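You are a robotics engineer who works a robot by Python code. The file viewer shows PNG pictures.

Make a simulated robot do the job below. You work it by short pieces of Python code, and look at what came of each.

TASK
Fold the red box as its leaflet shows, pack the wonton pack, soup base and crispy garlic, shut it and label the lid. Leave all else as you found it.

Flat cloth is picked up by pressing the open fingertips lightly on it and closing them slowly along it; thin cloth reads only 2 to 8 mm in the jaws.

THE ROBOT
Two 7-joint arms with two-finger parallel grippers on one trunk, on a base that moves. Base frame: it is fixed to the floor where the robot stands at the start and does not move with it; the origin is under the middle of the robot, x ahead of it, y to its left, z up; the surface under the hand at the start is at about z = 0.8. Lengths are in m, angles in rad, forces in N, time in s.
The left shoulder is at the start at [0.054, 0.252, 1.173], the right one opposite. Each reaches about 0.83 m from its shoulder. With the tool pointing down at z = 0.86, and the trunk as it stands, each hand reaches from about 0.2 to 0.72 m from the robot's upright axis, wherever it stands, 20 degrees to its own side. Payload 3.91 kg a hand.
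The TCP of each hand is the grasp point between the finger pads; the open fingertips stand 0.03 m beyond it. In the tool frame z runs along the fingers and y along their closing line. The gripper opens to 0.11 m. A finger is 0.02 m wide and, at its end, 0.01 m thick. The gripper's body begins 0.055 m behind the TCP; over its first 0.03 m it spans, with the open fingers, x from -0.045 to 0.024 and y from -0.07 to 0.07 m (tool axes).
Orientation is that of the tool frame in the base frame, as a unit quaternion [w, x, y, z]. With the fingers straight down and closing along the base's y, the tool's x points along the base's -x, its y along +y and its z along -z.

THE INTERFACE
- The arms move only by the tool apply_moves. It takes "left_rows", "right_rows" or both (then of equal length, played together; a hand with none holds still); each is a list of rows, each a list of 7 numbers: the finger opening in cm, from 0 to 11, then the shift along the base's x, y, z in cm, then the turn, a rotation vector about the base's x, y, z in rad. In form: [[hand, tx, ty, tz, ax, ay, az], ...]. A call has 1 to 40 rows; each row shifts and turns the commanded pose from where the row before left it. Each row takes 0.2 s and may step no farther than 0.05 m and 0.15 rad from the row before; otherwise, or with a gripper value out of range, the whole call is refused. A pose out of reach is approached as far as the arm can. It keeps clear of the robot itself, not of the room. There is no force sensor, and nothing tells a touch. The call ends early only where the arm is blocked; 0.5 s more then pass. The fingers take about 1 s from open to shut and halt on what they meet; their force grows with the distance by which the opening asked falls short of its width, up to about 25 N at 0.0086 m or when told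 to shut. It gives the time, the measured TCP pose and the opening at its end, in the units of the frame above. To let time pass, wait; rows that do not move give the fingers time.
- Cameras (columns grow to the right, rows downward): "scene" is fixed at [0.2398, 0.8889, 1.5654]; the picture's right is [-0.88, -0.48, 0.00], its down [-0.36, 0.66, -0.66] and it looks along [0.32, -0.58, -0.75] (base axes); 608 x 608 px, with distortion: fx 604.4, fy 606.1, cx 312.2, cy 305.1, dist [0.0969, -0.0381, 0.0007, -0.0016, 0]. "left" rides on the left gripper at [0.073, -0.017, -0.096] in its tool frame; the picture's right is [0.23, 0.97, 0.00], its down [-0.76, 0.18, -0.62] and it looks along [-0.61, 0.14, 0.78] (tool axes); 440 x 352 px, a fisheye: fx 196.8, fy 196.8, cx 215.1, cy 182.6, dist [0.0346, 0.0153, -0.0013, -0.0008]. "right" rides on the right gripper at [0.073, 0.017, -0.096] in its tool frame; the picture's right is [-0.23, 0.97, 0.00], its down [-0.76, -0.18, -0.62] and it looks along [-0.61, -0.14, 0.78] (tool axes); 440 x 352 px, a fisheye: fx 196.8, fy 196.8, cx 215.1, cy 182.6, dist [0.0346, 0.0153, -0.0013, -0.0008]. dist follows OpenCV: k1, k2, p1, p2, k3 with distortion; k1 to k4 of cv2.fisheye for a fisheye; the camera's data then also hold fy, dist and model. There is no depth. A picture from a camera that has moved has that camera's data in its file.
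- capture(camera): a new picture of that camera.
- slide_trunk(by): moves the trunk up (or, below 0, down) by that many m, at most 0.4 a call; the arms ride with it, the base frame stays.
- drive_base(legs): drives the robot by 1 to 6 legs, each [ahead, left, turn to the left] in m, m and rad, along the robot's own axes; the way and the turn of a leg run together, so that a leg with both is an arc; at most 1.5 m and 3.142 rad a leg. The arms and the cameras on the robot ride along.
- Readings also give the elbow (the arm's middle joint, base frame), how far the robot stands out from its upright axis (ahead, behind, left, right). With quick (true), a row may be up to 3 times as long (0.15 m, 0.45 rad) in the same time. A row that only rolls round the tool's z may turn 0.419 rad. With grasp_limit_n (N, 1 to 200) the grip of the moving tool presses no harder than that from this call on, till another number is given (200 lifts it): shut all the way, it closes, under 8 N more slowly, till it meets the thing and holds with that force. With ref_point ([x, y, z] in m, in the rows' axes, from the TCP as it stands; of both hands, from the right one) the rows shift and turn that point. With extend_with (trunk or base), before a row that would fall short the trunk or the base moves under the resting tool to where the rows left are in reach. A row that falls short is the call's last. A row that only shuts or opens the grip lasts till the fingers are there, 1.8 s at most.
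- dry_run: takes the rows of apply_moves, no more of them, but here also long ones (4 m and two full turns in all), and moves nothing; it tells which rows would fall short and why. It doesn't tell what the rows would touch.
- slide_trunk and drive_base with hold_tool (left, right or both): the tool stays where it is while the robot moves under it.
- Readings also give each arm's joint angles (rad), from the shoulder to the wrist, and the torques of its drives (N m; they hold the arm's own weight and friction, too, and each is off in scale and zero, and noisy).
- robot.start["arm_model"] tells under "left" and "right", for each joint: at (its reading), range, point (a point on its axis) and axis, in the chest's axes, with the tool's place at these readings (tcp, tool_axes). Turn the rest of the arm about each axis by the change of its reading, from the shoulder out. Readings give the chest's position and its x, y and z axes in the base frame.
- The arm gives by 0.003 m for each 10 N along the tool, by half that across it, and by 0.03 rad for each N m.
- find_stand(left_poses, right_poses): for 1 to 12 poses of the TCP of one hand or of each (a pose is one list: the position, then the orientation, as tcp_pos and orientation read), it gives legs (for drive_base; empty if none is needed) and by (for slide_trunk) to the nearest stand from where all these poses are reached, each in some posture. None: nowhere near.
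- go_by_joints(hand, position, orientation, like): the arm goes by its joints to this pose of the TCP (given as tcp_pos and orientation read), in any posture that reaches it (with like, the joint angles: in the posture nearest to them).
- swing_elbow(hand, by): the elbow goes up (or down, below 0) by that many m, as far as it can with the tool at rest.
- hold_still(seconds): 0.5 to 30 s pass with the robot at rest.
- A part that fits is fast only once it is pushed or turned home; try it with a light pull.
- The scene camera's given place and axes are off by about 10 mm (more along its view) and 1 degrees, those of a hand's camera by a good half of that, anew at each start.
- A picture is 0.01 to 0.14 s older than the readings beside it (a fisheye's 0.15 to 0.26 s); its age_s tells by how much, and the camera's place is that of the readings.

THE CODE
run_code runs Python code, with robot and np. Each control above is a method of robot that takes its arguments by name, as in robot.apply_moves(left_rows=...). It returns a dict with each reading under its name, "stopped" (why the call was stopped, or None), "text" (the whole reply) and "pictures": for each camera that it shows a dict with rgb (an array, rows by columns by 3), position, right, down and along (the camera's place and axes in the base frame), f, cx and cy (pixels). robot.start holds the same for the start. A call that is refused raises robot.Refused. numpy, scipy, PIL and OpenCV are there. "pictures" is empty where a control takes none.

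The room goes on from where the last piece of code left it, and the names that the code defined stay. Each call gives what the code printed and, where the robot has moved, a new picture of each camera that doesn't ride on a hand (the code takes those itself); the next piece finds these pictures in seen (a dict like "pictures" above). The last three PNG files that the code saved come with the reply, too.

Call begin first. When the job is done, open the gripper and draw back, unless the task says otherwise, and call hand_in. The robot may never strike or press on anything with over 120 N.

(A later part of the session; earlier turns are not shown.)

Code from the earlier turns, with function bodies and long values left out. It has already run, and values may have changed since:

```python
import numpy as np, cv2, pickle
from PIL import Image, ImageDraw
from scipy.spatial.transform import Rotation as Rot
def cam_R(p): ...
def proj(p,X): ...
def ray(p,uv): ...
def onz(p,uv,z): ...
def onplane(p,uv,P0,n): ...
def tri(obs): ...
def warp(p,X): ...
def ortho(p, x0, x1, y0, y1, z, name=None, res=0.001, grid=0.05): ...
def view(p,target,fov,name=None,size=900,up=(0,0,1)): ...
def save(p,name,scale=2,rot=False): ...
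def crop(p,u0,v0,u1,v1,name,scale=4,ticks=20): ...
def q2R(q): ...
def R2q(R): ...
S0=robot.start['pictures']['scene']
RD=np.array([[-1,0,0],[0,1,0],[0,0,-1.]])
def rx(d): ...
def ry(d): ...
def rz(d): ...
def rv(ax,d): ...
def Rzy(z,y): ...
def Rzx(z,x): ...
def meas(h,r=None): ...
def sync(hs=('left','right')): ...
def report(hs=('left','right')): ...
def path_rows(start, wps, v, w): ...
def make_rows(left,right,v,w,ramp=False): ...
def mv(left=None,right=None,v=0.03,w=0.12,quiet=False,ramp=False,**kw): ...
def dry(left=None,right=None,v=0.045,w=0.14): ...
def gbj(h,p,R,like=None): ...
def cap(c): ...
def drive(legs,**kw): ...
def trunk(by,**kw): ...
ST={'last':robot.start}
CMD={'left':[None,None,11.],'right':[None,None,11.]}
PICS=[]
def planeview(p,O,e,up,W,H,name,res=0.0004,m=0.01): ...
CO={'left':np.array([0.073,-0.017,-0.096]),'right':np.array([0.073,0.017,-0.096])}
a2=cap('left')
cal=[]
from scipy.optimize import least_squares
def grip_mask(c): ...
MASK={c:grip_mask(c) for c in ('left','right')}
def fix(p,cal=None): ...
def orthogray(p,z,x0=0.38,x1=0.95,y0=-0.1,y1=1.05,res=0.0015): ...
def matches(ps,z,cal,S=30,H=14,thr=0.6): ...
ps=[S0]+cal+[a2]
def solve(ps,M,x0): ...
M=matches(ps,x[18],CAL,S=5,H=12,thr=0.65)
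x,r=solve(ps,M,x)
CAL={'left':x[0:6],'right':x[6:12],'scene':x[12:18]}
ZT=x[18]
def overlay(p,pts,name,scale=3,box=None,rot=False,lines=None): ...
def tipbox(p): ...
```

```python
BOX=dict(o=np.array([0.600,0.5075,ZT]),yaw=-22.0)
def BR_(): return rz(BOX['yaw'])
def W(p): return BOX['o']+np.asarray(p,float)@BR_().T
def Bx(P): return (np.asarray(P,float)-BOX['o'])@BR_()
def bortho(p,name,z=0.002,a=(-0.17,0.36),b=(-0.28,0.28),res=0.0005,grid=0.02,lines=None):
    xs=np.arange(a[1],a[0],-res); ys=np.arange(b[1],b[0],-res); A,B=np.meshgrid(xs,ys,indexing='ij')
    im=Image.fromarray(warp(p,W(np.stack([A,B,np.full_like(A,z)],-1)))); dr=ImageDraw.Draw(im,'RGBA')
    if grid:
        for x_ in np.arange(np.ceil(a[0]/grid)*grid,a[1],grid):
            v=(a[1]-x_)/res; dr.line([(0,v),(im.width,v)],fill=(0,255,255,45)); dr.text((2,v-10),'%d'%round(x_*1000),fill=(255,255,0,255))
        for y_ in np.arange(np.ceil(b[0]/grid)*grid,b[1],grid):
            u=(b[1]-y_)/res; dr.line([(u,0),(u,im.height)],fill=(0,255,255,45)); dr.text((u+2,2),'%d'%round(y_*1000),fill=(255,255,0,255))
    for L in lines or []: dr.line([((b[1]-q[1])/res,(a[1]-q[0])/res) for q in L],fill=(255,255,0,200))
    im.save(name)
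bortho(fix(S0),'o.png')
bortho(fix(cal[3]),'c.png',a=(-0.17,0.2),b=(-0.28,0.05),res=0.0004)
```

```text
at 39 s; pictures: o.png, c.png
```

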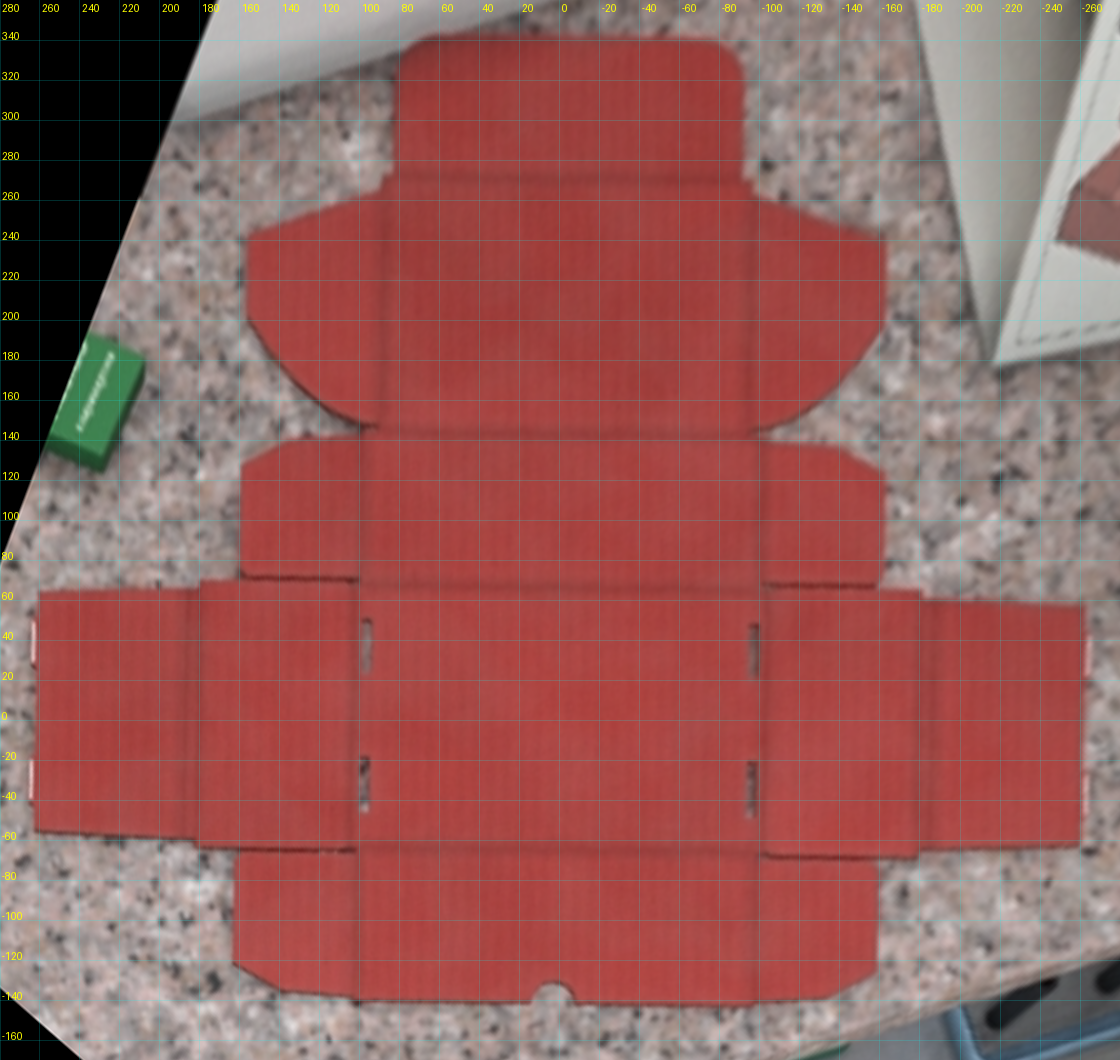

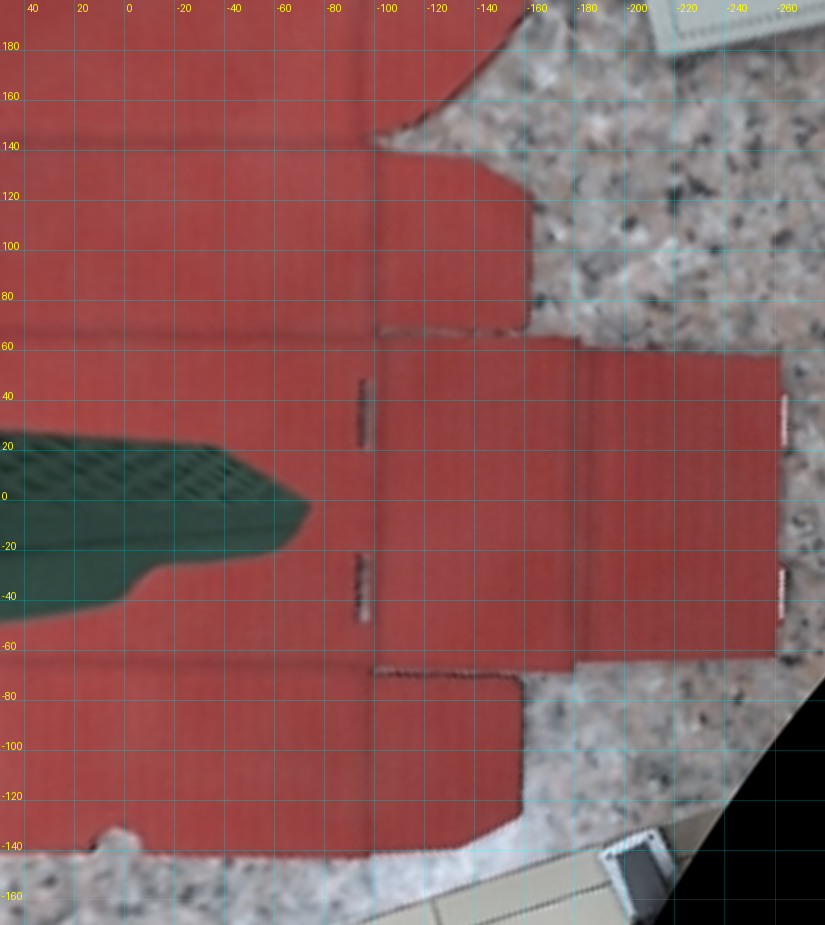

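```python
BOX=dict(o=np.array([0.6003,0.5085,ZT]),yaw=-22.7)
lib3=r'''
AM=robot.start['arm_model']
def chest(r=None):
    r=r or ST['last']; A=np.array(r['chest axes']).T; U,_,Vt=np.linalg.svd(A); return np.array(r['chest position']),U@Vt
def _rot(ax,t):
    K=np.array([[0,-ax[2],ax[1]],[ax[2],0,-ax[0]],[-ax[1],ax[0],0]]); return np.eye(3)+np.sin(t)*K+(1-np.cos(t))*K@K
_AM={h:dict(at=np.array(AM[h]['at']),pt=np.array(AM[h]['point']),ax=np.array(AM[h]['axis'])/np.linalg.norm(AM[h]['axis'],axis=1,keepdims=True),tcp=np.array(AM[h]['tcp']),R=np.array(AM[h]['tool_axes']).T,rng=np.array(AM[h]['range'])) for h in AM}
def fk(h,q,ch=None,full=False):
    m=_AM[h]; c,C=ch or chest(); R=C.copy(); t=c.copy(); pts=[]; axs=[]
    for i in range(7):
        P=R@m['pt'][i]+t; a=R@m['ax'][i]; pts.append(P); axs.append(a)
        Q=_rot(a,q[i]-m['at'][i]); R=Q@R; t=Q@(t-P)+P
    p=R@m['tcp']+t; Rt=R@m['R']
    return (p,Rt,np.array(pts),np.array(axs)) if full else (p,Rt)
def ik(h,p,R,q0,ch=None,it=60,center=0.0):
    m=_AM[h]; q=np.array(q0,float); ch=ch or chest(); lo,hi=m['rng'].T; lo=lo+0.05; hi=hi-0.05
    for k in range(it):
        P,Rt,pts,axs=fk(h,q,ch,True)
        e=np.r_[p-P,0.3*Rot.from_matrix(R@Rt.T).as_rotvec()]
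        if np.linalg.norm(e)<2e-4 and (k>15 or not center): break
        J=np.r_[np.cross(axs,P-pts).T,0.3*axs.T]
        act=np.ones(7)
        for _ in range(2):
            Jw=J*act; Ji=Jw.T@np.linalg.inv(Jw@Jw.T+1e-4*np.eye(6)); dq=Ji@e
            if center and k<it-10: dq+=(np.eye(7)-Ji@Jw)@(act*(-center*((q-(lo+hi)/2)/((hi-lo)/2))**5))
            b=((q<=lo)&(dq<0))|((q>=hi)&(dq>0))
            if not b.any(): break
            act[b]=0
        dq*=min(1,0.4/max(np.abs(dq).max(),1e-9)); q=np.clip(q+dq,lo,hi)
    P,Rt=fk(h,q,ch); return q,np.linalg.norm(p-P),np.linalg.norm(Rot.from_matrix(R@Rt.T).as_rotvec())
def margin(h,q): m=_AM[h]['rng']; return np.minimum(q-m[:,0],m[:,1]-q)
def qnow(h): return np.array(ST['last'][h+'_joint angles'])
def allik(h,p,R,n=30,ch=None,pr=True):
    rng=np.random.default_rng(0); out=[]
    for i in range(n):
        q0=np.r_[rng.uniform(0.3,2.3),rng.uniform(0.1,1.2),rng.uniform(-1.8,0.3),rng.uniform(0.8,2),rng.uniform(-2.7,2.7),rng.uniform(-1.8,1.8),rng.uniform(-2.8,2.8)]
        q,e,a=ik(h,np.array(p,float),R,q0,ch,center=0.3)
        if e<1e-3 and a<0.01 and all(np.abs(q-o).max()>0.5 for o in out): out.append(q)
    out.sort(key=lambda q:-margin(h,q).min())
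    if pr:
        for q in out: print(h,q.round(2),'margin %.2f'%margin(h,q).min(),'elbow',fk(h,q,ch,True)[2][3].round(2))
    return out
'''
open('lib3.py','w').write(lib3); exec(lib3)
for h in ('left','right'):
    p,R,pts,axs=fk(h,qnow(h),full=True); print(p,meas(h)[0],np.degrees(Rot.from_matrix(R@meas(h)[1].T).as_rotvec())); print(pts.round(3))
allik('right',[0.55,0.45,0.86],RD)
allik('left',[0.55,0.6,0.86],RD)
print(ST['last']['text'])
```

```text
[0.60079086 0.85007915 1.05053705] [0.6011 0.8501 1.0525] [ 0.03251642  0.1286862  -0.0443415 ]
[[0.052 0.716 1.176]
 [0.052 0.786 1.176]
 [0.121 0.857 1.181]
 [0.306 1.002 1.195]
 [0.408 0.993 1.206]
 [0.6   0.916 1.229]
 [0.6   0.897 1.177]]
[0.57880936 0.2484763  1.05130337] [0.579  0.2497 1.0538] [ 0.02554842  0.21850988 -0.1398562 ]
[[0.052 0.352 1.176]
 [0.051 0.282 1.176]
 [0.121 0.21  1.173]
 [0.303 0.062 1.171]
 [0.402 0.083 1.188]
 [0.581 0.182 1.229]
 [0.581 0.202 1.178]]
right [ 1.87  0.3  -1.82  1.33  1.55 -1.28  1.04] margin 0.70 elbow [0.38 0.21 1.14]
right [ 1.7   0.32 -1.54  1.33 -1.81  1.46 -2.12] margin 0.55 elbow [0.37 0.21 1.09]
right [ 1.55  0.3  -1.3   1.33  1.15 -1.61  0.97] margin 0.40 elbow [0.35 0.21 1.05]
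left [ 1.88  0.25 -1.83  1.3   1.56 -1.28  1.06] margin 0.66 elbow [0.38 0.84 1.14]
left [ 1.7   0.27 -1.55  1.3  -1.8   1.46 -2.11] margin 0.55 elbow [0.37 0.85 1.09]
left [ 1.55  0.25 -1.3   1.3   1.14 -1.61  0.98] margin 0.40 elbow [0.36 0.84 1.05]
time: 38.7
left_tcp_pos: [0.6011, 0.8501, 1.0525]
left_orientation: [0.003, 0.0, 0.984, -0.176]
left_finger_gap: 0.1101
left_joint angles: [2.032, 0.794, -1.518, 1.175, 1.901, -1.543, 0.396]
left_joint torques: [20.74, 0.48, 7.76, -0.45, 0.29, 0.1, 0.04]
left_elbow: [0.3061, 1.0012, 1.1968]
right_tcp_pos: [0.579, 0.2497, 1.0538]
right_orientation: [-0.011, 0.033, 0.984, 0.176]
right_finger_gap: 0.1102
right_joint angles: [1.916, 0.805, -1.321, 1.326, -1.342, 1.602, -2.527]
right_joint torques: [14.68, -0.32, 6.47, 1.2, 0.65, -0.58, 0.28]
right_elbow: [0.3034, 0.0611, 1.1719]
trunk travel left (down, up): [-0.435, 0.079]
robot x, y, heading: [-0.0023, 0.5331, -0.002]
stands out: [0.65, 0.28, 0.533, 0.543]
chest position: [0.0331, 0.5338, 1.1837]
chest axes: [[0.9233, -0.0003, -0.3841], [0.0003, 1.0, 0.0], [0.3841, -0.0001, 0.9233]]
at 39 s; pictures: none, as the robot has not moved
```

```python
STD=('time','left_','right_','trunk travel','robot x','stands out','chest ')
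def extra(r):
    return [l for l in r['text'].split('\n') if not l.startswith(STD) and 'joints allow a turn' not in l]
def mv(left=None,right=None,v=0.03,w=0.12,quiet=False,ramp=False,**kw):
    if isinstance(left,tuple): left=[left]
    if isinstance(right,tuple): right=[right]
    rows=make_rows(left,right,v,w,ramp); N=len(next(iter(rows.values())))
    for i in range(0,N,40):
        r=robot.apply_moves(**{h+'_rows':rows[h][i:i+40] for h in rows},**kw); ST['last']=r
        for h in rows:
            for row in rows[h][i:i+40]:
                CMD[h][0]=CMD[h][0]+np.array(row[1:4])/100; CMD[h][1]=Rot.from_rotvec(row[4:7]).as_matrix()@CMD[h][1]; CMD[h][2]=row[0]
        ex=extra(r)
        if ex: print('TEXT:',ex)
        if r['stopped']:
            print('STOPPED:',r['stopped']); report(list(rows)); sync(list(rows)); ST['stop']=r['stopped']
            raise RuntimeError('stopped')
    if not quiet: report(list(rows))
    return r
Rv=Rzx([0.3,-1,-0.6],[0,0,-1])
dry(left=([0.60,0.80,0.885],Rv))
print([0.60,0.80,0.885]+Rv@CO['left'])
allik('left',[0.60,0.80,0.885],Rv)
```

```text
every row is in reach
[0.54934789 0.90967864 0.86954172]
left [ 1.36  0.84 -1.15  1.18 -0.84  0.97  1.69] margin 1.03 elbow [0.26 1.02 1.05]
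left [ 1.17  0.75 -0.77  1.18  2.   -1.12 -1.34] margin 0.86 elbow [0.25 1.   1.01]
left [ 1.11  0.69 -0.61  1.18 -1.27  1.19  1.83] margin 0.81 elbow [0.25 0.99 0.99]
left [ 1.75  0.86 -1.85  1.18 -0.26  0.83  1.39] margin 0.71 elbow [0.28 1.02 1.12]
left [ 1.02  0.53 -0.26  1.18  1.58 -1.39 -1.28] margin 0.62 elbow [0.25 0.95 0.96]
left [ 2.   -0.09  2.35  1.18  1.95  1.66  0.67] margin 0.21 elbow [0.39 0.78 1.17]
left [-1.07  2.44  0.61  1.18  0.44  0.85  0.99] margin 0.08 elbow [0.32 0.99 1.18]
left [ 1.72 -0.24  1.81  1.18 -0.67 -1.93 -2.27] margin 0.08 elbow [0.37 0.73 1.09]
left [ 2.05  0.71 -2.49  1.18 -2.75 -0.85 -2.13] margin 0.08 elbow [0.32 0.99 1.18]
at 39 s; pictures: scene
```

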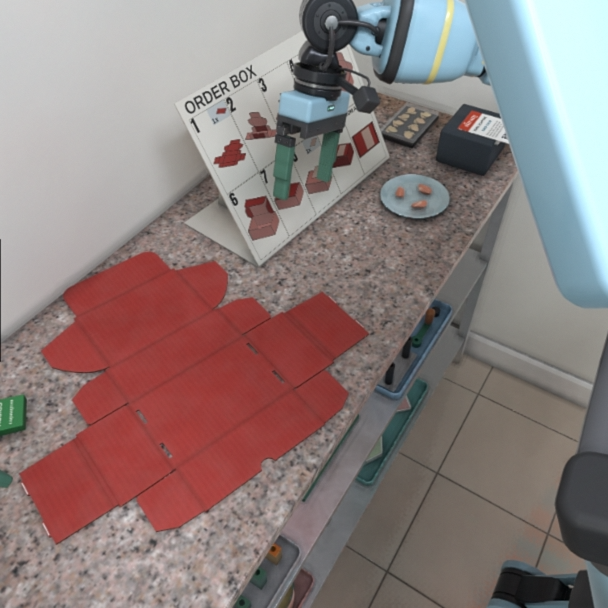

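```python
Rv=Rzx([0.2,-1,-0.75],[0,0,-1])
mv(left=[([0.62,0.82,0.95],Rv),([0.62,0.76,0.86],Rv)])
a3=cap('left'); print(fix(a3)['position']); save(a3,'l.png',3,rot=True)
b3=cap('right'); view(fix(b3),[0.62,0.78,0.88],40,'r.png')
```

```text
L p [0.616  0.7607 0.8581] err mm [-4.   0.7 -1.9] deg [0.4 0.2 0.1] gap 0.1101 q [ 1.43  0.69 -1.22  1.04  2.16 -1.04 -1.43] elb [0.29 0.98 1.04]
[0.58356916 0.87061289 0.86602321]
at 43 s; pictures: scene, l.png, r.png
```

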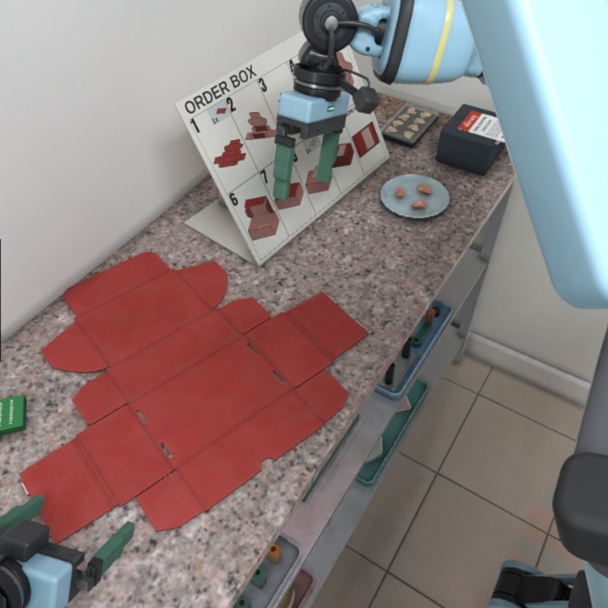

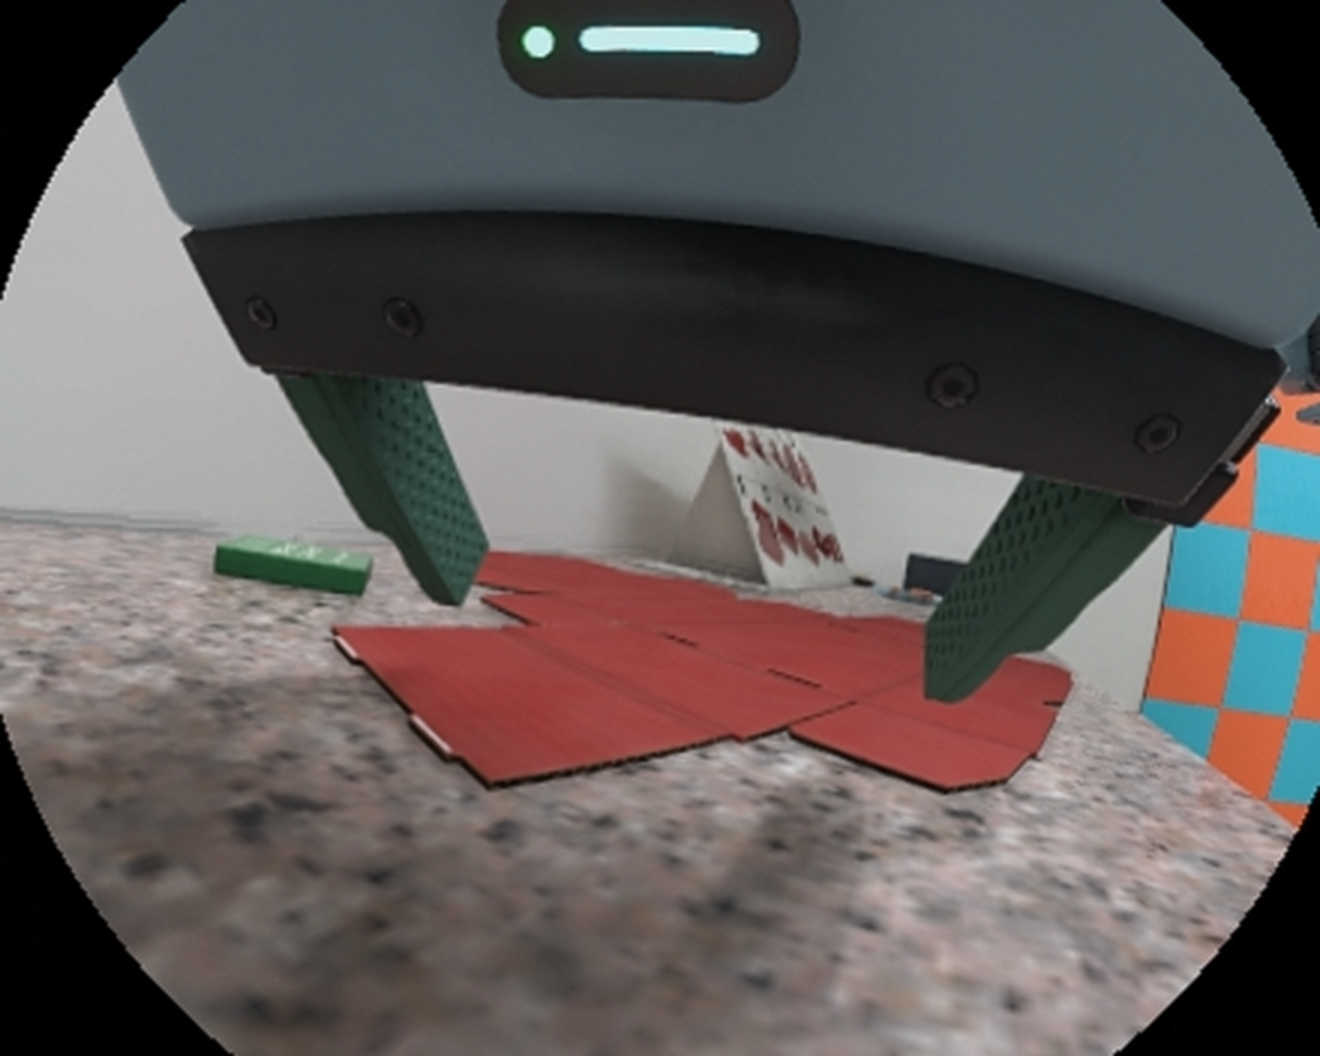

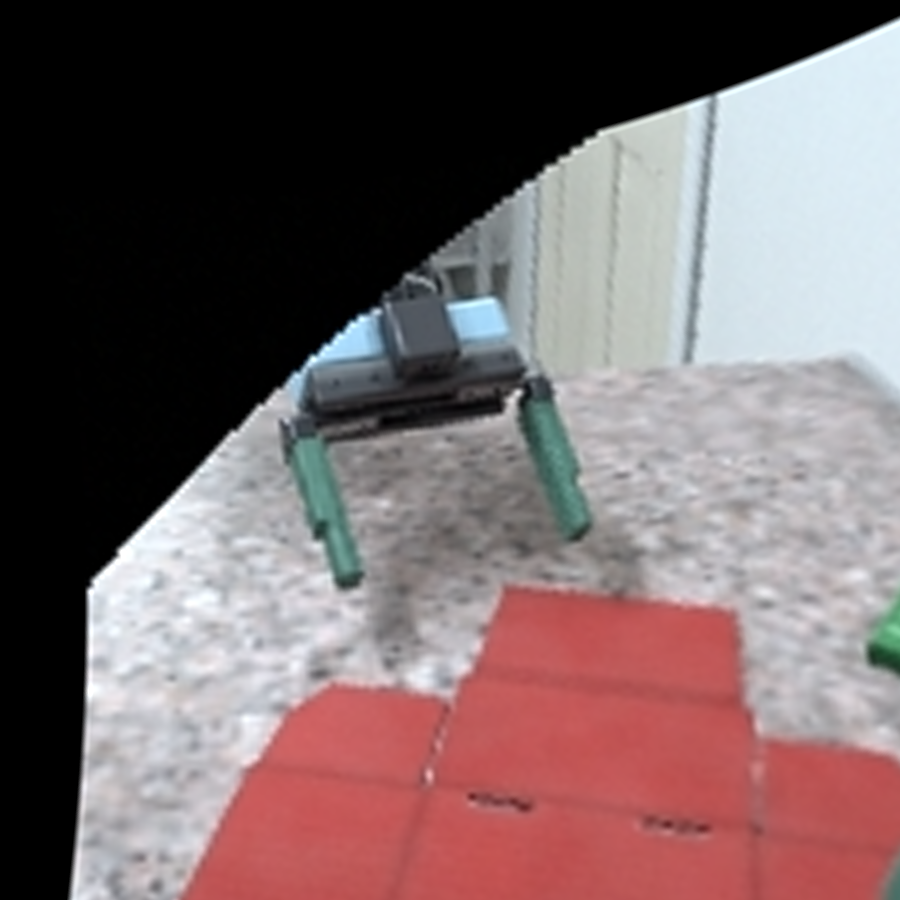

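```python
def settle(hs,tol=0.0006,n=3,quiet=False):
    if isinstance(hs,str): hs=[hs]
    for k in range(n):
        rows={}; big=False
        for h in hs:
            p,R=meas(h); d=CMD[h][0]-p; a=Rot.from_matrix(CMD[h][1]@R.T).as_rotvec()
            if np.linalg.norm(d)>0.02 or np.linalg.norm(a)>0.14: print('settle: too far',h,d,a); return
            big|=np.linalg.norm(d)>tol or np.linalg.norm(a)>0.008
            rows[h+'_rows']=[[float(CMD[h][2])]+[float(x) for x in d*100]+[float(x) for x in a],[float(CMD[h][2]),0,0,0,0,0,0]]
        if not big: break
        r=robot.apply_moves(**rows); ST['last']=r
        if r['stopped'] or extra(r): print('settle',r['stopped'],extra(r)); break
    if not quiet: report(hs)
mv(left=[([0.62,0.80,0.98],Rv),([0.58,0.75,1.0],RD)],right=[([0.48,0.25,1.10],RD)])
qs=allik('right',[0.48,0.25,1.10],RD)
gbj('right',[0.48,0.25,1.08],RD,like=[2.1,0.6,-1.8,1.5,1.5,-1.6,0.7])
CMD['right'][0]=np.array([0.48,0.25,1.08]); CMD['right'][1]=RD
settle(['left','right'])
```

```text
L p [0.5786 0.7503 0.9982] err mm [-1.4  0.3 -1.8] deg [ 0.5  0.3 -0. ] gap 0.1101 q [ 2.06  0.59 -1.68  1.4   1.65 -1.54  0.8 ] elb [0.34 0.95 1.2 ]
R p [0.4775 0.2516 1.0939] err mm [-2.5  1.6 -6.1] deg [-0.1  0.3 -0.2] gap 0.1102 q [ 2.07  0.92 -1.39  1.81 -1.44  1.82 -2.22] elb [0.28 0.04 1.21]
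right [ 2.37  0.92 -1.76  1.8   1.84 -1.64  0.87] margin 0.36 elbow [0.26 0.04 1.26]
right [ 2.21  0.93 -1.55  1.8  -1.38  1.75 -2.25] margin 0.26 elbow [0.27 0.03 1.23]
right [-0.39  2.34  0.85  1.8  -1.08  1.37 -2.38] margin 0.22 elbow [0.24 0.06 1.34]
right [-0.39  2.34  0.85  1.8   2.06 -1.37  0.76] margin 0.22 elbow [0.24 0.06 1.34]
R p [0.4817 0.2506 1.0792] err mm [0. 0. 0.] deg [0. 0. 0.] gap 0.1102 q [ 2.18  0.94 -1.57  1.82  1.74 -1.7   0.89] elb [0.27 0.03 1.22]
L p [0.5797 0.7489 1.0001] err mm [-0.3 -1.1  0.1] deg [-0.1  0.1 -0. ] gap 0.1101 q [ 2.06  0.6  -1.67  1.39  1.66 -1.54  0.79] elb [0.34 0.95 1.2 ]
R p [0.4809 0.2499 1.0787] err mm [ 0.9 -0.1 -1.3] deg [0.2 0.  0.1] gap 0.1102 q [ 2.18  0.94 -1.57  1.82  1.74 -1.7   0.89] elb [0.27 0.04 1.22]
at 55 s; pictures: scene
```

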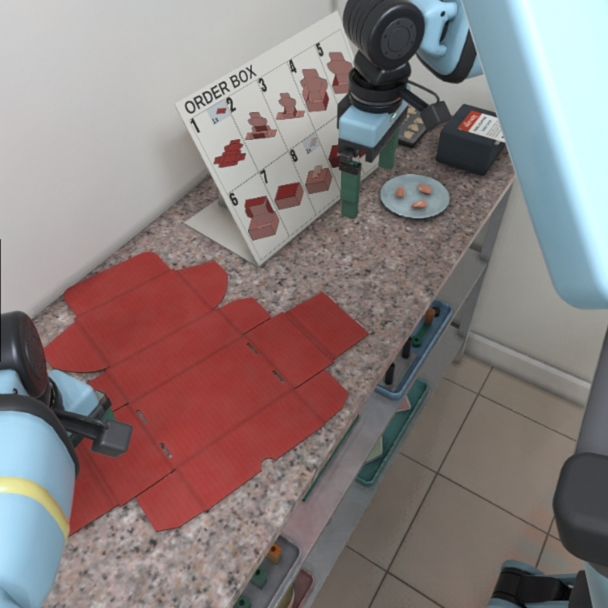

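```python
def jac(h,r=None):
    r=r or ST['last']; P,Rt,pts,axs=fk(h,r[h+'_joint angles'],chest(r),True); return np.r_[np.cross(axs,P-pts).T,axs.T]
def tq(h,r=None): return np.array((r or ST['last'])[h+'_joint torques'])
def force(h,t0):
    J=jac(h)[:3]; return -np.linalg.lstsq(J.T,tq(h)-t0,rcond=None)[0]
mv(left=([0.52,0.85,1.0],RD),right=[(W([0.03,0,0.15]),rz(-22.7)@RD),(W([0.03,0,0.042]),None)])
settle('right')
t0=None
for i in range(13):
    mv(right=(CMD['right'][0]-[0,0,0.001],None),quiet=True)
    if t0 is None: t0=tq('right')
    p,R=meas('right'); print(round(CMD['right'][0][2],4),p,((p-CMD['right'][0])*1000).round(1),force('right',t0).round(1),tq('right'),ST['last']['time'])
    if p[2]-CMD['right'][0][2]>0.003: break
```

```text
L p [0.5178 0.8512 1.0004] err mm [-2.2  1.2  0.4] deg [-0.1  0.1 -0. ] gap 0.1101 q [ 2.08  0.93 -1.68  1.68  1.64 -1.54  0.74] elb [0.27 1.04 1.2 ]
R p [0.6316 0.497  0.8458] err mm [3.6 0.1 1.8] deg [-0.1  0.1  0.2] gap 0.1102 q [ 1.77 -0.1  -1.7   0.52  1.56 -1.35  1.03] elb [0.37 0.34 1.11]
R p [0.6283 0.4973 0.8438] err mm [ 0.3  0.4 -0.2] deg [-0.1  0.1 -0.1] gap 0.1102 q [ 1.77 -0.08 -1.7   0.57  1.56 -1.34  1.06] elb [0.37 0.34 1.11]
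0.843 [0.629  0.4957 0.8434] [ 1.  -1.2  0.4] [-0. -0. -0.] [17.36 -2.72  3.91  0.67  0.29 -0.44  0.3 ] 60.4
0.842 [0.6301 0.4966 0.842 ] [ 2.1 -0.3  0. ] [-0.7  0.4  0.6] [17.36 -2.51  3.37  0.25  0.26 -0.42  0.27] 60.9
0.841 [0.628  0.497  0.8408] [ 0.   0.1 -0.2] [ 0.2  0.8 -0.8] [17.7  -2.08  4.21  0.56  0.38 -0.47  0.23] 61.5
0.84 [0.6279 0.4962 0.8398] [-0.1 -0.7 -0.2] [-0.8  0.1  1.2] [16.95 -2.48  3.76  0.23  0.29 -0.39  0.32] 62.0
0.839 [0.6267 0.4964 0.8383] [-1.3 -0.5 -0.7] [-0.6  0.1  0.2] [17.45 -2.6   3.87  0.28  0.3  -0.42  0.25] 62.4
0.838 [0.6271 0.4954 0.838 ] [-0.9 -1.5  0. ] [0.  0.7 0.2] [17.25 -2.09  3.77  0.79  0.23 -0.38  0.34] 62.9
0.837 [0.6253 0.4956 0.8363] [-2.7 -1.3 -0.7] [-0.1  0.2 -0.3] [17.55 -2.58  3.99  0.58  0.26 -0.44  0.34] 63.5
0.836 [0.6257 0.4957 0.8344] [-2.3 -1.2 -1.6] [ 0.1  0.4 -0.6] [17.59 -2.36  4.22  0.72  0.19 -0.45  0.34] 63.9
0.835 [0.6262 0.4947 0.8334] [-1.8 -2.2 -1.6] [-0.3 -0.   0.3] [17.26 -2.68  3.89  0.54  0.3  -0.42  0.29] 64.4
0.834 [0.6261 0.4949 0.8335] [-1.9 -2.  -0.5] [ 0.6  0.7 -0.2] [17.37 -2.3   3.54  0.79  0.33 -0.49  0.28] 64.7
0.833 [0.6279 0.4953 0.8322] [-0.1 -1.6 -0.8] [-0.6 -0.   1.1] [17.   -2.69  3.58  0.32  0.32 -0.4   0.27] 65.2
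0.832 [0.6279 0.4953 0.8321] [-0.1 -1.6  0.1] [-1.4 -0.2  3.2] [15.92 -2.38  3.73  0.3   0.16 -0.26  0.24] 65.6
0.831 [0.6277 0.4952 0.8321] [-0.3 -1.7  1.1] [0.8 2.1 3.3] [15.21 -1.18  2.93  0.54  0.14 -0.64  0.35] 66.1
at 66 s; pictures: scene
```

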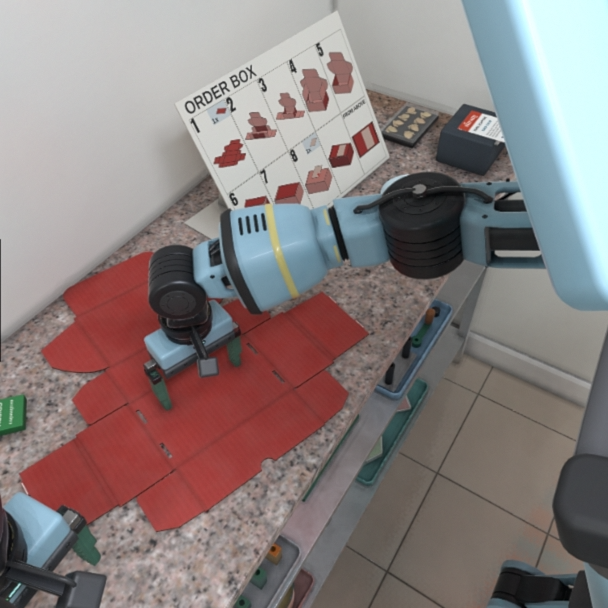

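```python
ZT=0.800; BOX['o'][2]=ZT
z=0.830
mv(right=([0.628,0.497,z],None))
print(force('right',t0).round(1))
mv(right=[([0.575,0.50,z],rz(-18)@RD),([0.527,0.518,z],rz(-3.1)@RD)],v=0.008,w=0.03)
print(force('right',t0).round(1))
mv(right=([0.527,0.518,0.87],None))
mv(right=([0.52,0.36,1.0],RD))
S=fix(cap('scene')); BOX=dict(o=np.array([0.497,0.52,ZT]),yaw=-3.1); bortho(S,'o.png')
```

```text
R p [0.6277 0.4952 0.832 ] err mm [-0.3 -1.8  2. ] deg [ 0.  0. -0.] gap 0.1096 q [ 1.74 -0.09 -1.7   0.54  1.54 -1.33  1.04] elb [0.37 0.34 1.1 ]
[-1.2  0.4  7.8]
R p [0.5269 0.5172 0.833 ] err mm [-0.1 -0.8  3. ] deg [ 0.1 -0.3  0. ] gap 0.1095 q [ 1.78  0.15 -1.78  1.27  1.46 -1.29  1.21] elb [0.38 0.26 1.11]
[ 5. -0.  7.]
R p [0.5268 0.5145 0.8676] err mm [-0.2 -3.5 -2.4] deg [-0.1  0.   0.1] gap 0.1101 q [ 1.83  0.18 -1.75  1.32  1.49 -1.35  1.22] elb [0.38 0.25 1.13]
R p [0.5184 0.3583 1.0001] err mm [-1.6 -1.7  0.1] deg [-0.1  0.1  0.3] gap 0.1101 q [ 2.07  0.63 -1.66  1.67  1.65 -1.53  1.03] elb [0.34 0.11 1.2 ]
at 73 s; pictures: scene, o.png
```

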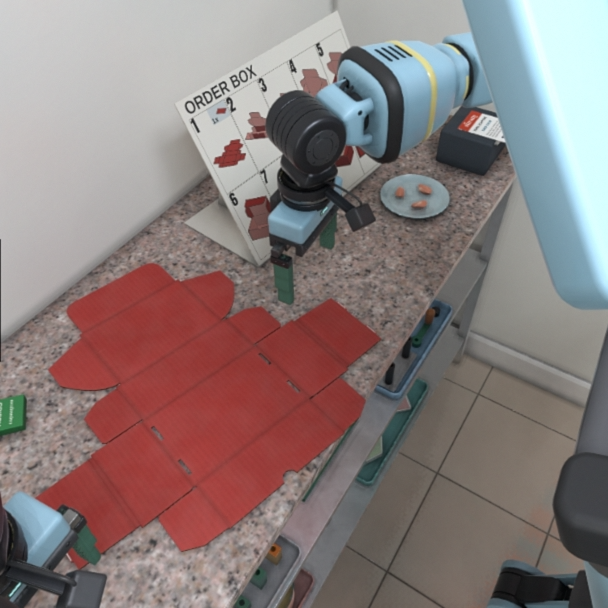

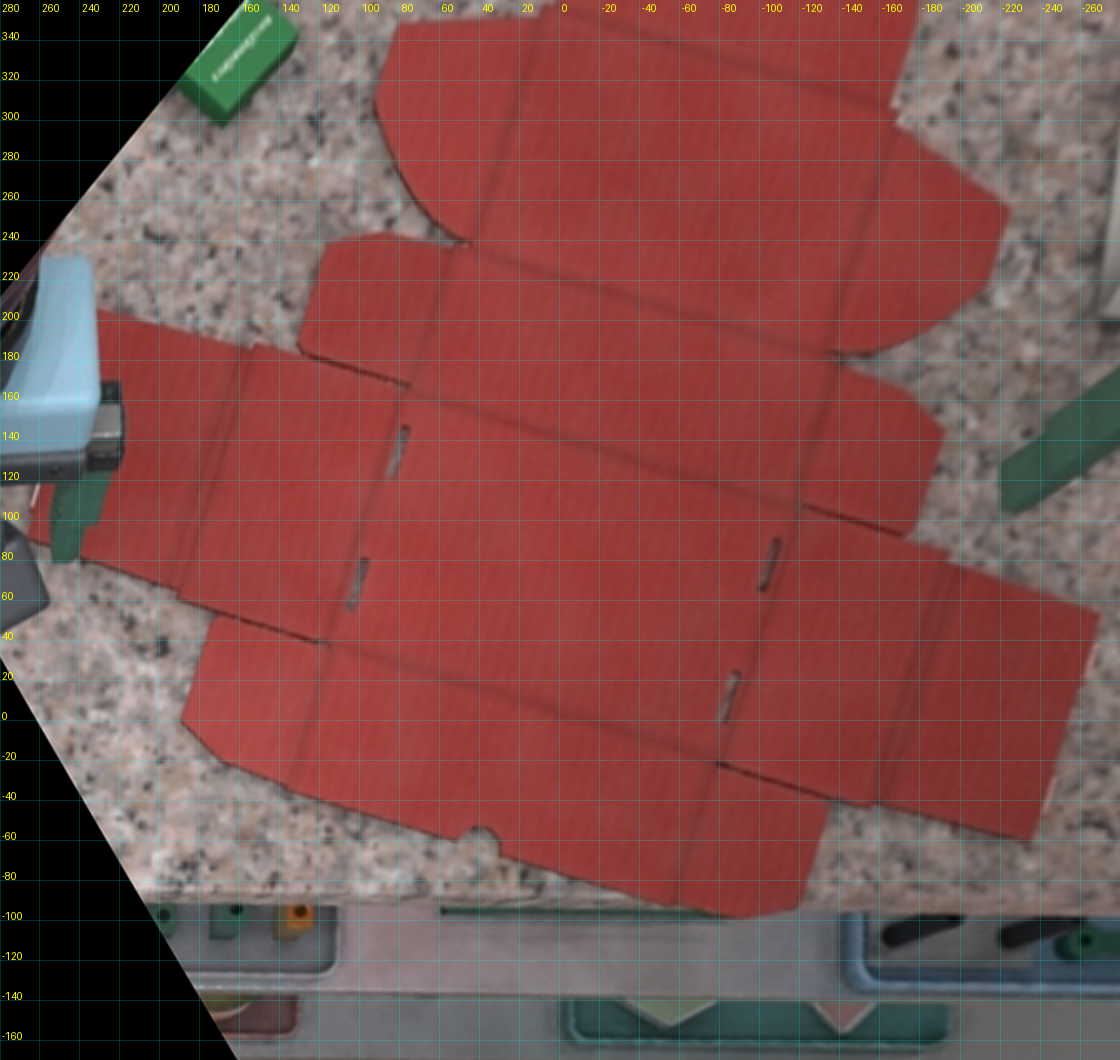

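```python
BOX=dict(o=np.array([0.569,0.515,ZT]),yaw=-19.4)
mv(left=([0.55,0.75,0.98],RD,0),right=([0.5,0.3,0.98],RD,0))
drive([[0.08,0,0]])
pl=W([0.084,0.205,0.045]); pr=W([0.084,-0.205,0.045]); print(pl,pr)
Rb=rz(-15)@RD
dry(left=[(pl+[0,0,0.05],Rb),(pl-[0,0,0.016],Rb)],right=[(pr+[0,0,0.05],Rb),(pr-[0,0,0.016],Rb)])
```

```text
L p [0.548  0.7506 0.9811] err mm [-2.   0.6  1.1] deg [-0.1  0.5  0.2] gap 0.0002 q [ 2.03  0.67 -1.69  1.55  1.63 -1.5   0.88] elb [0.33 0.97 1.19]
R p [0.4976 0.3    0.9813] err mm [-2.4  0.   1.3] deg [-0.2  0.   0.3] gap 0.0000 q [ 2.04  0.81 -1.69  1.79  1.61 -1.5   0.97] elb [0.3  0.06 1.19]
None [0.0736, 0.5323, 0.004] [0.604, 0.28, 0.506, 0.542]
L p [0.6248 0.7508 0.9811] err mm [0. 0. 0.] deg [0. 0. 0.] gap 0.0002 q [ 2.03  0.67 -1.69  1.55  1.63 -1.5   0.88] elb [0.41 0.97 1.19]
R p [0.5749 0.3011 0.9802] err mm [0. 0. 0.] deg [0. 0. 0.] gap 0.0000 q [ 2.04  0.81 -1.69  1.79  1.61 -1.5   0.98] elb [0.38 0.06 1.19]
[0.71632374 0.68045911 0.845     ] [0.58013767 0.29373782 0.845     ]
every row is in reach
at 75 s; pictures: scene
```

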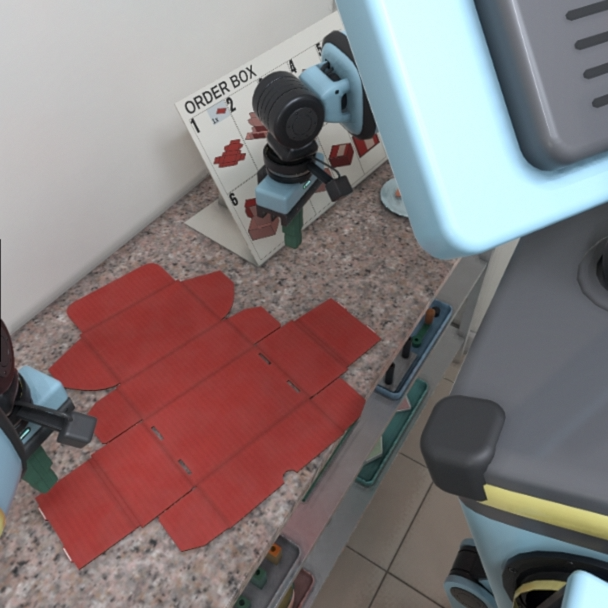

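```python
mv(left=[(pl+[0,0,0.05],Rb),(pl-[0,0,0.005],Rb)],right=[(pr+[0,0,0.05],Rb),(pr-[0,0,0.005],Rb)])
settle(['left','right'])
tl=tq('left'); tr=tq('right')
z=0.8285
mv(left=([pl[0],pl[1],z],None),right=([pr[0],pr[1],z],None),v=0.005)
print(force('left',tl).round(1),force('right',tr).round(1))
R3=rz(-3.1)@RD
mv(left=([0.65,0.70,z],rz(-9)@RD),right=([0.57,0.302,z],rz(-9)@RD),v=0.008)
print(force('left',tl).round(1),force('right',tr).round(1))
S=fix(cap('scene')); save(cap('left'),'l.png',2,rot=True)
```

```text
L p [0.7131 0.6816 0.8421] err mm [-3.2  1.1  2.1] deg [-0.   0.   0.1] gap 0.0002 q [ 1.78  0.21 -1.72  0.8   1.57 -1.31  0.35] elb [0.45 0.82 1.11]
R p [0.5775 0.2913 0.8422] err mm [-2.6 -2.4  2.2] deg [-0.1 -0.2 -0.1] gap 0.0000 q [ 1.8   0.77 -1.78  1.68  1.41 -1.26  1.21] elb [0.38 0.07 1.13]
L p [0.7166 0.6795 0.8376] err mm [ 0.3 -1.  -2.4] deg [-0.   0.   0.1] gap 0.0002 q [ 1.76  0.18 -1.71  0.74  1.56 -1.31  0.32] elb [0.45 0.82 1.11]
R p [0.5805 0.2935 0.8394] err mm [ 0.4 -0.2 -0.6] deg [-0.3  0.3  0.1] gap 0.0000 q [ 1.8   0.75 -1.78  1.66  1.42 -1.26  1.2 ] elb [0.38 0.08 1.13]
L p [0.7178 0.6809 0.8302] err mm [1.5 0.4 1.7] deg [-0.  -0.1  0.1] gap 0.0002 q [ 1.74  0.17 -1.71  0.71  1.56 -1.3   0.3 ] elb [0.45 0.81 1.1 ]
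R p [0.5796 0.2941 0.8298] err mm [-0.5  0.4  1.3] deg [-0.2  0.  -0.1] gap 0.0000 q [ 1.78  0.74 -1.78  1.64  1.4  -1.25  1.2 ] elb [0.39 0.08 1.12]
[-0.3  1.5  7.6] [ 3.  -0.8  3.9]
L p [0.6551 0.6986 0.8297] err mm [ 5.1 -1.4  1.2] deg [-0.  -0.6 -0.1] gap 0.0002 q [ 1.78  0.43 -1.76  1.24  1.49 -1.25  0.69] elb [0.44 0.9  1.11]
R p [0.5727 0.302  0.8308] err mm [2.7 0.  2.3] deg [-0.3 -0.4  0.1] gap 0.0000 q [ 1.78  0.74 -1.79  1.68  1.38 -1.25  1.14] elb [0.38 0.08 1.12]
[ 8.7 -0.9 11.3] [ 5.6 -3.7  4.8]
at 83 s; pictures: scene, l.png
```

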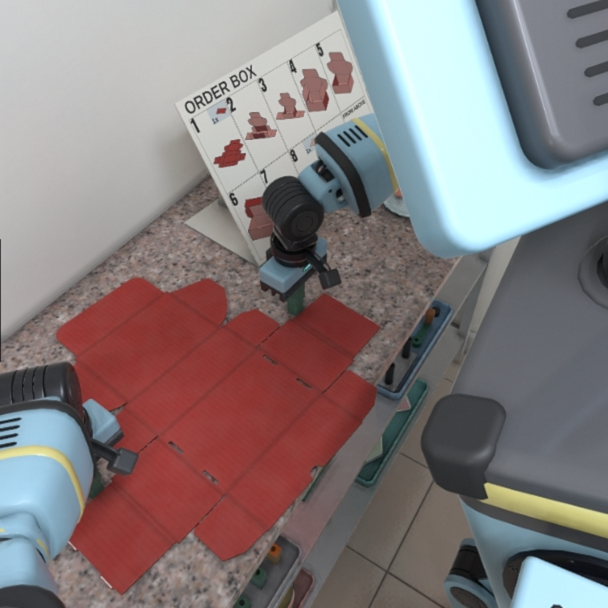

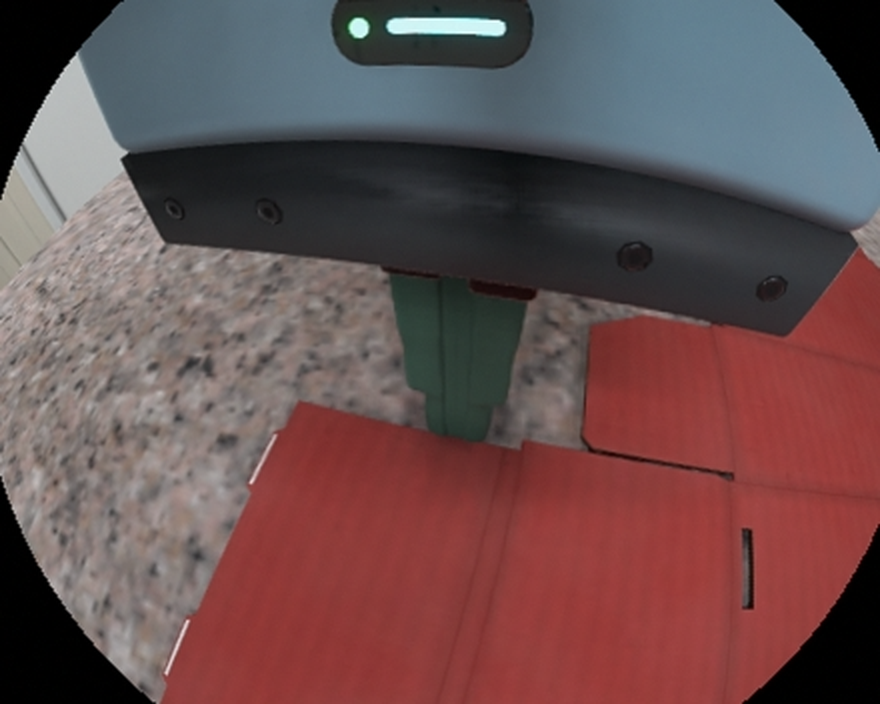

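```python
z=0.8293
mv(left=([0.578,0.721,z],R3),right=([0.556,0.311,z],R3),v=0.008)
mv(left=[([0.585,0.721,z+0.002],R3),([0.585,0.78,0.98],R3)],right=[([0.563,0.311,z+0.002],R3),([0.55,0.30,0.98],R3)])
mv(left=(None,None,11),right=(None,None,11))
a=fix(cap('left')); b=fix(cap('right')); S=fix(cap('scene'))
BOX=dict(o=np.array([0.497,0.52,ZT]),yaw=-3.1); bortho(S,'o.png'); bortho(b,'c.png')
```

```text
L p [0.5815 0.721  0.8305] err mm [3.5 0.  1.2] deg [-0.1 -0.5  0. ] gap 0.0002 q [ 1.8   0.62 -1.81  1.63  1.4  -1.24  1.  ] elb [0.41 0.96 1.12]
R p [0.5566 0.3109 0.8294] err mm [ 0.6 -0.1  0.1] deg [-0.  -0.1  0.1] gap 0.0000 q [ 1.8   0.75 -1.82  1.74  1.38 -1.24  1.1 ] elb [0.39 0.08 1.12]
L p [0.5873 0.779  0.9769] err mm [ 2.3 -1.  -3.1] deg [-0.  0.  0.] gap 0.0002 q [ 2.06  0.81 -1.72  1.74  1.62 -1.48  0.87] elb [0.38 1.01 1.19]
R p [0.551  0.3024 0.9808] err mm [1.  2.4 0.8] deg [0.  0.1 0.1] gap 0.0000 q [ 2.06  0.85 -1.71  1.9   1.61 -1.49  1.1 ] elb [0.37 0.05 1.19]
L p [0.5871 0.779  0.9772] err mm [ 2.1 -1.  -2.8] deg [-0.  0.  0.] gap 0.1101 q [ 2.06  0.81 -1.72  1.74  1.62 -1.48  0.87] elb [0.38 1.01 1.19]
R p [0.5503 0.3036 0.9806] err mm [0.3 3.6 0.6] deg [-0.1  0.2  0.1] gap 0.1096 q [ 2.06  0.84 -1.71  1.9   1.61 -1.49  1.1 ] elb [0.37 0.05 1.19]
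at 90 s; pictures: scene, o.png, c.png
```

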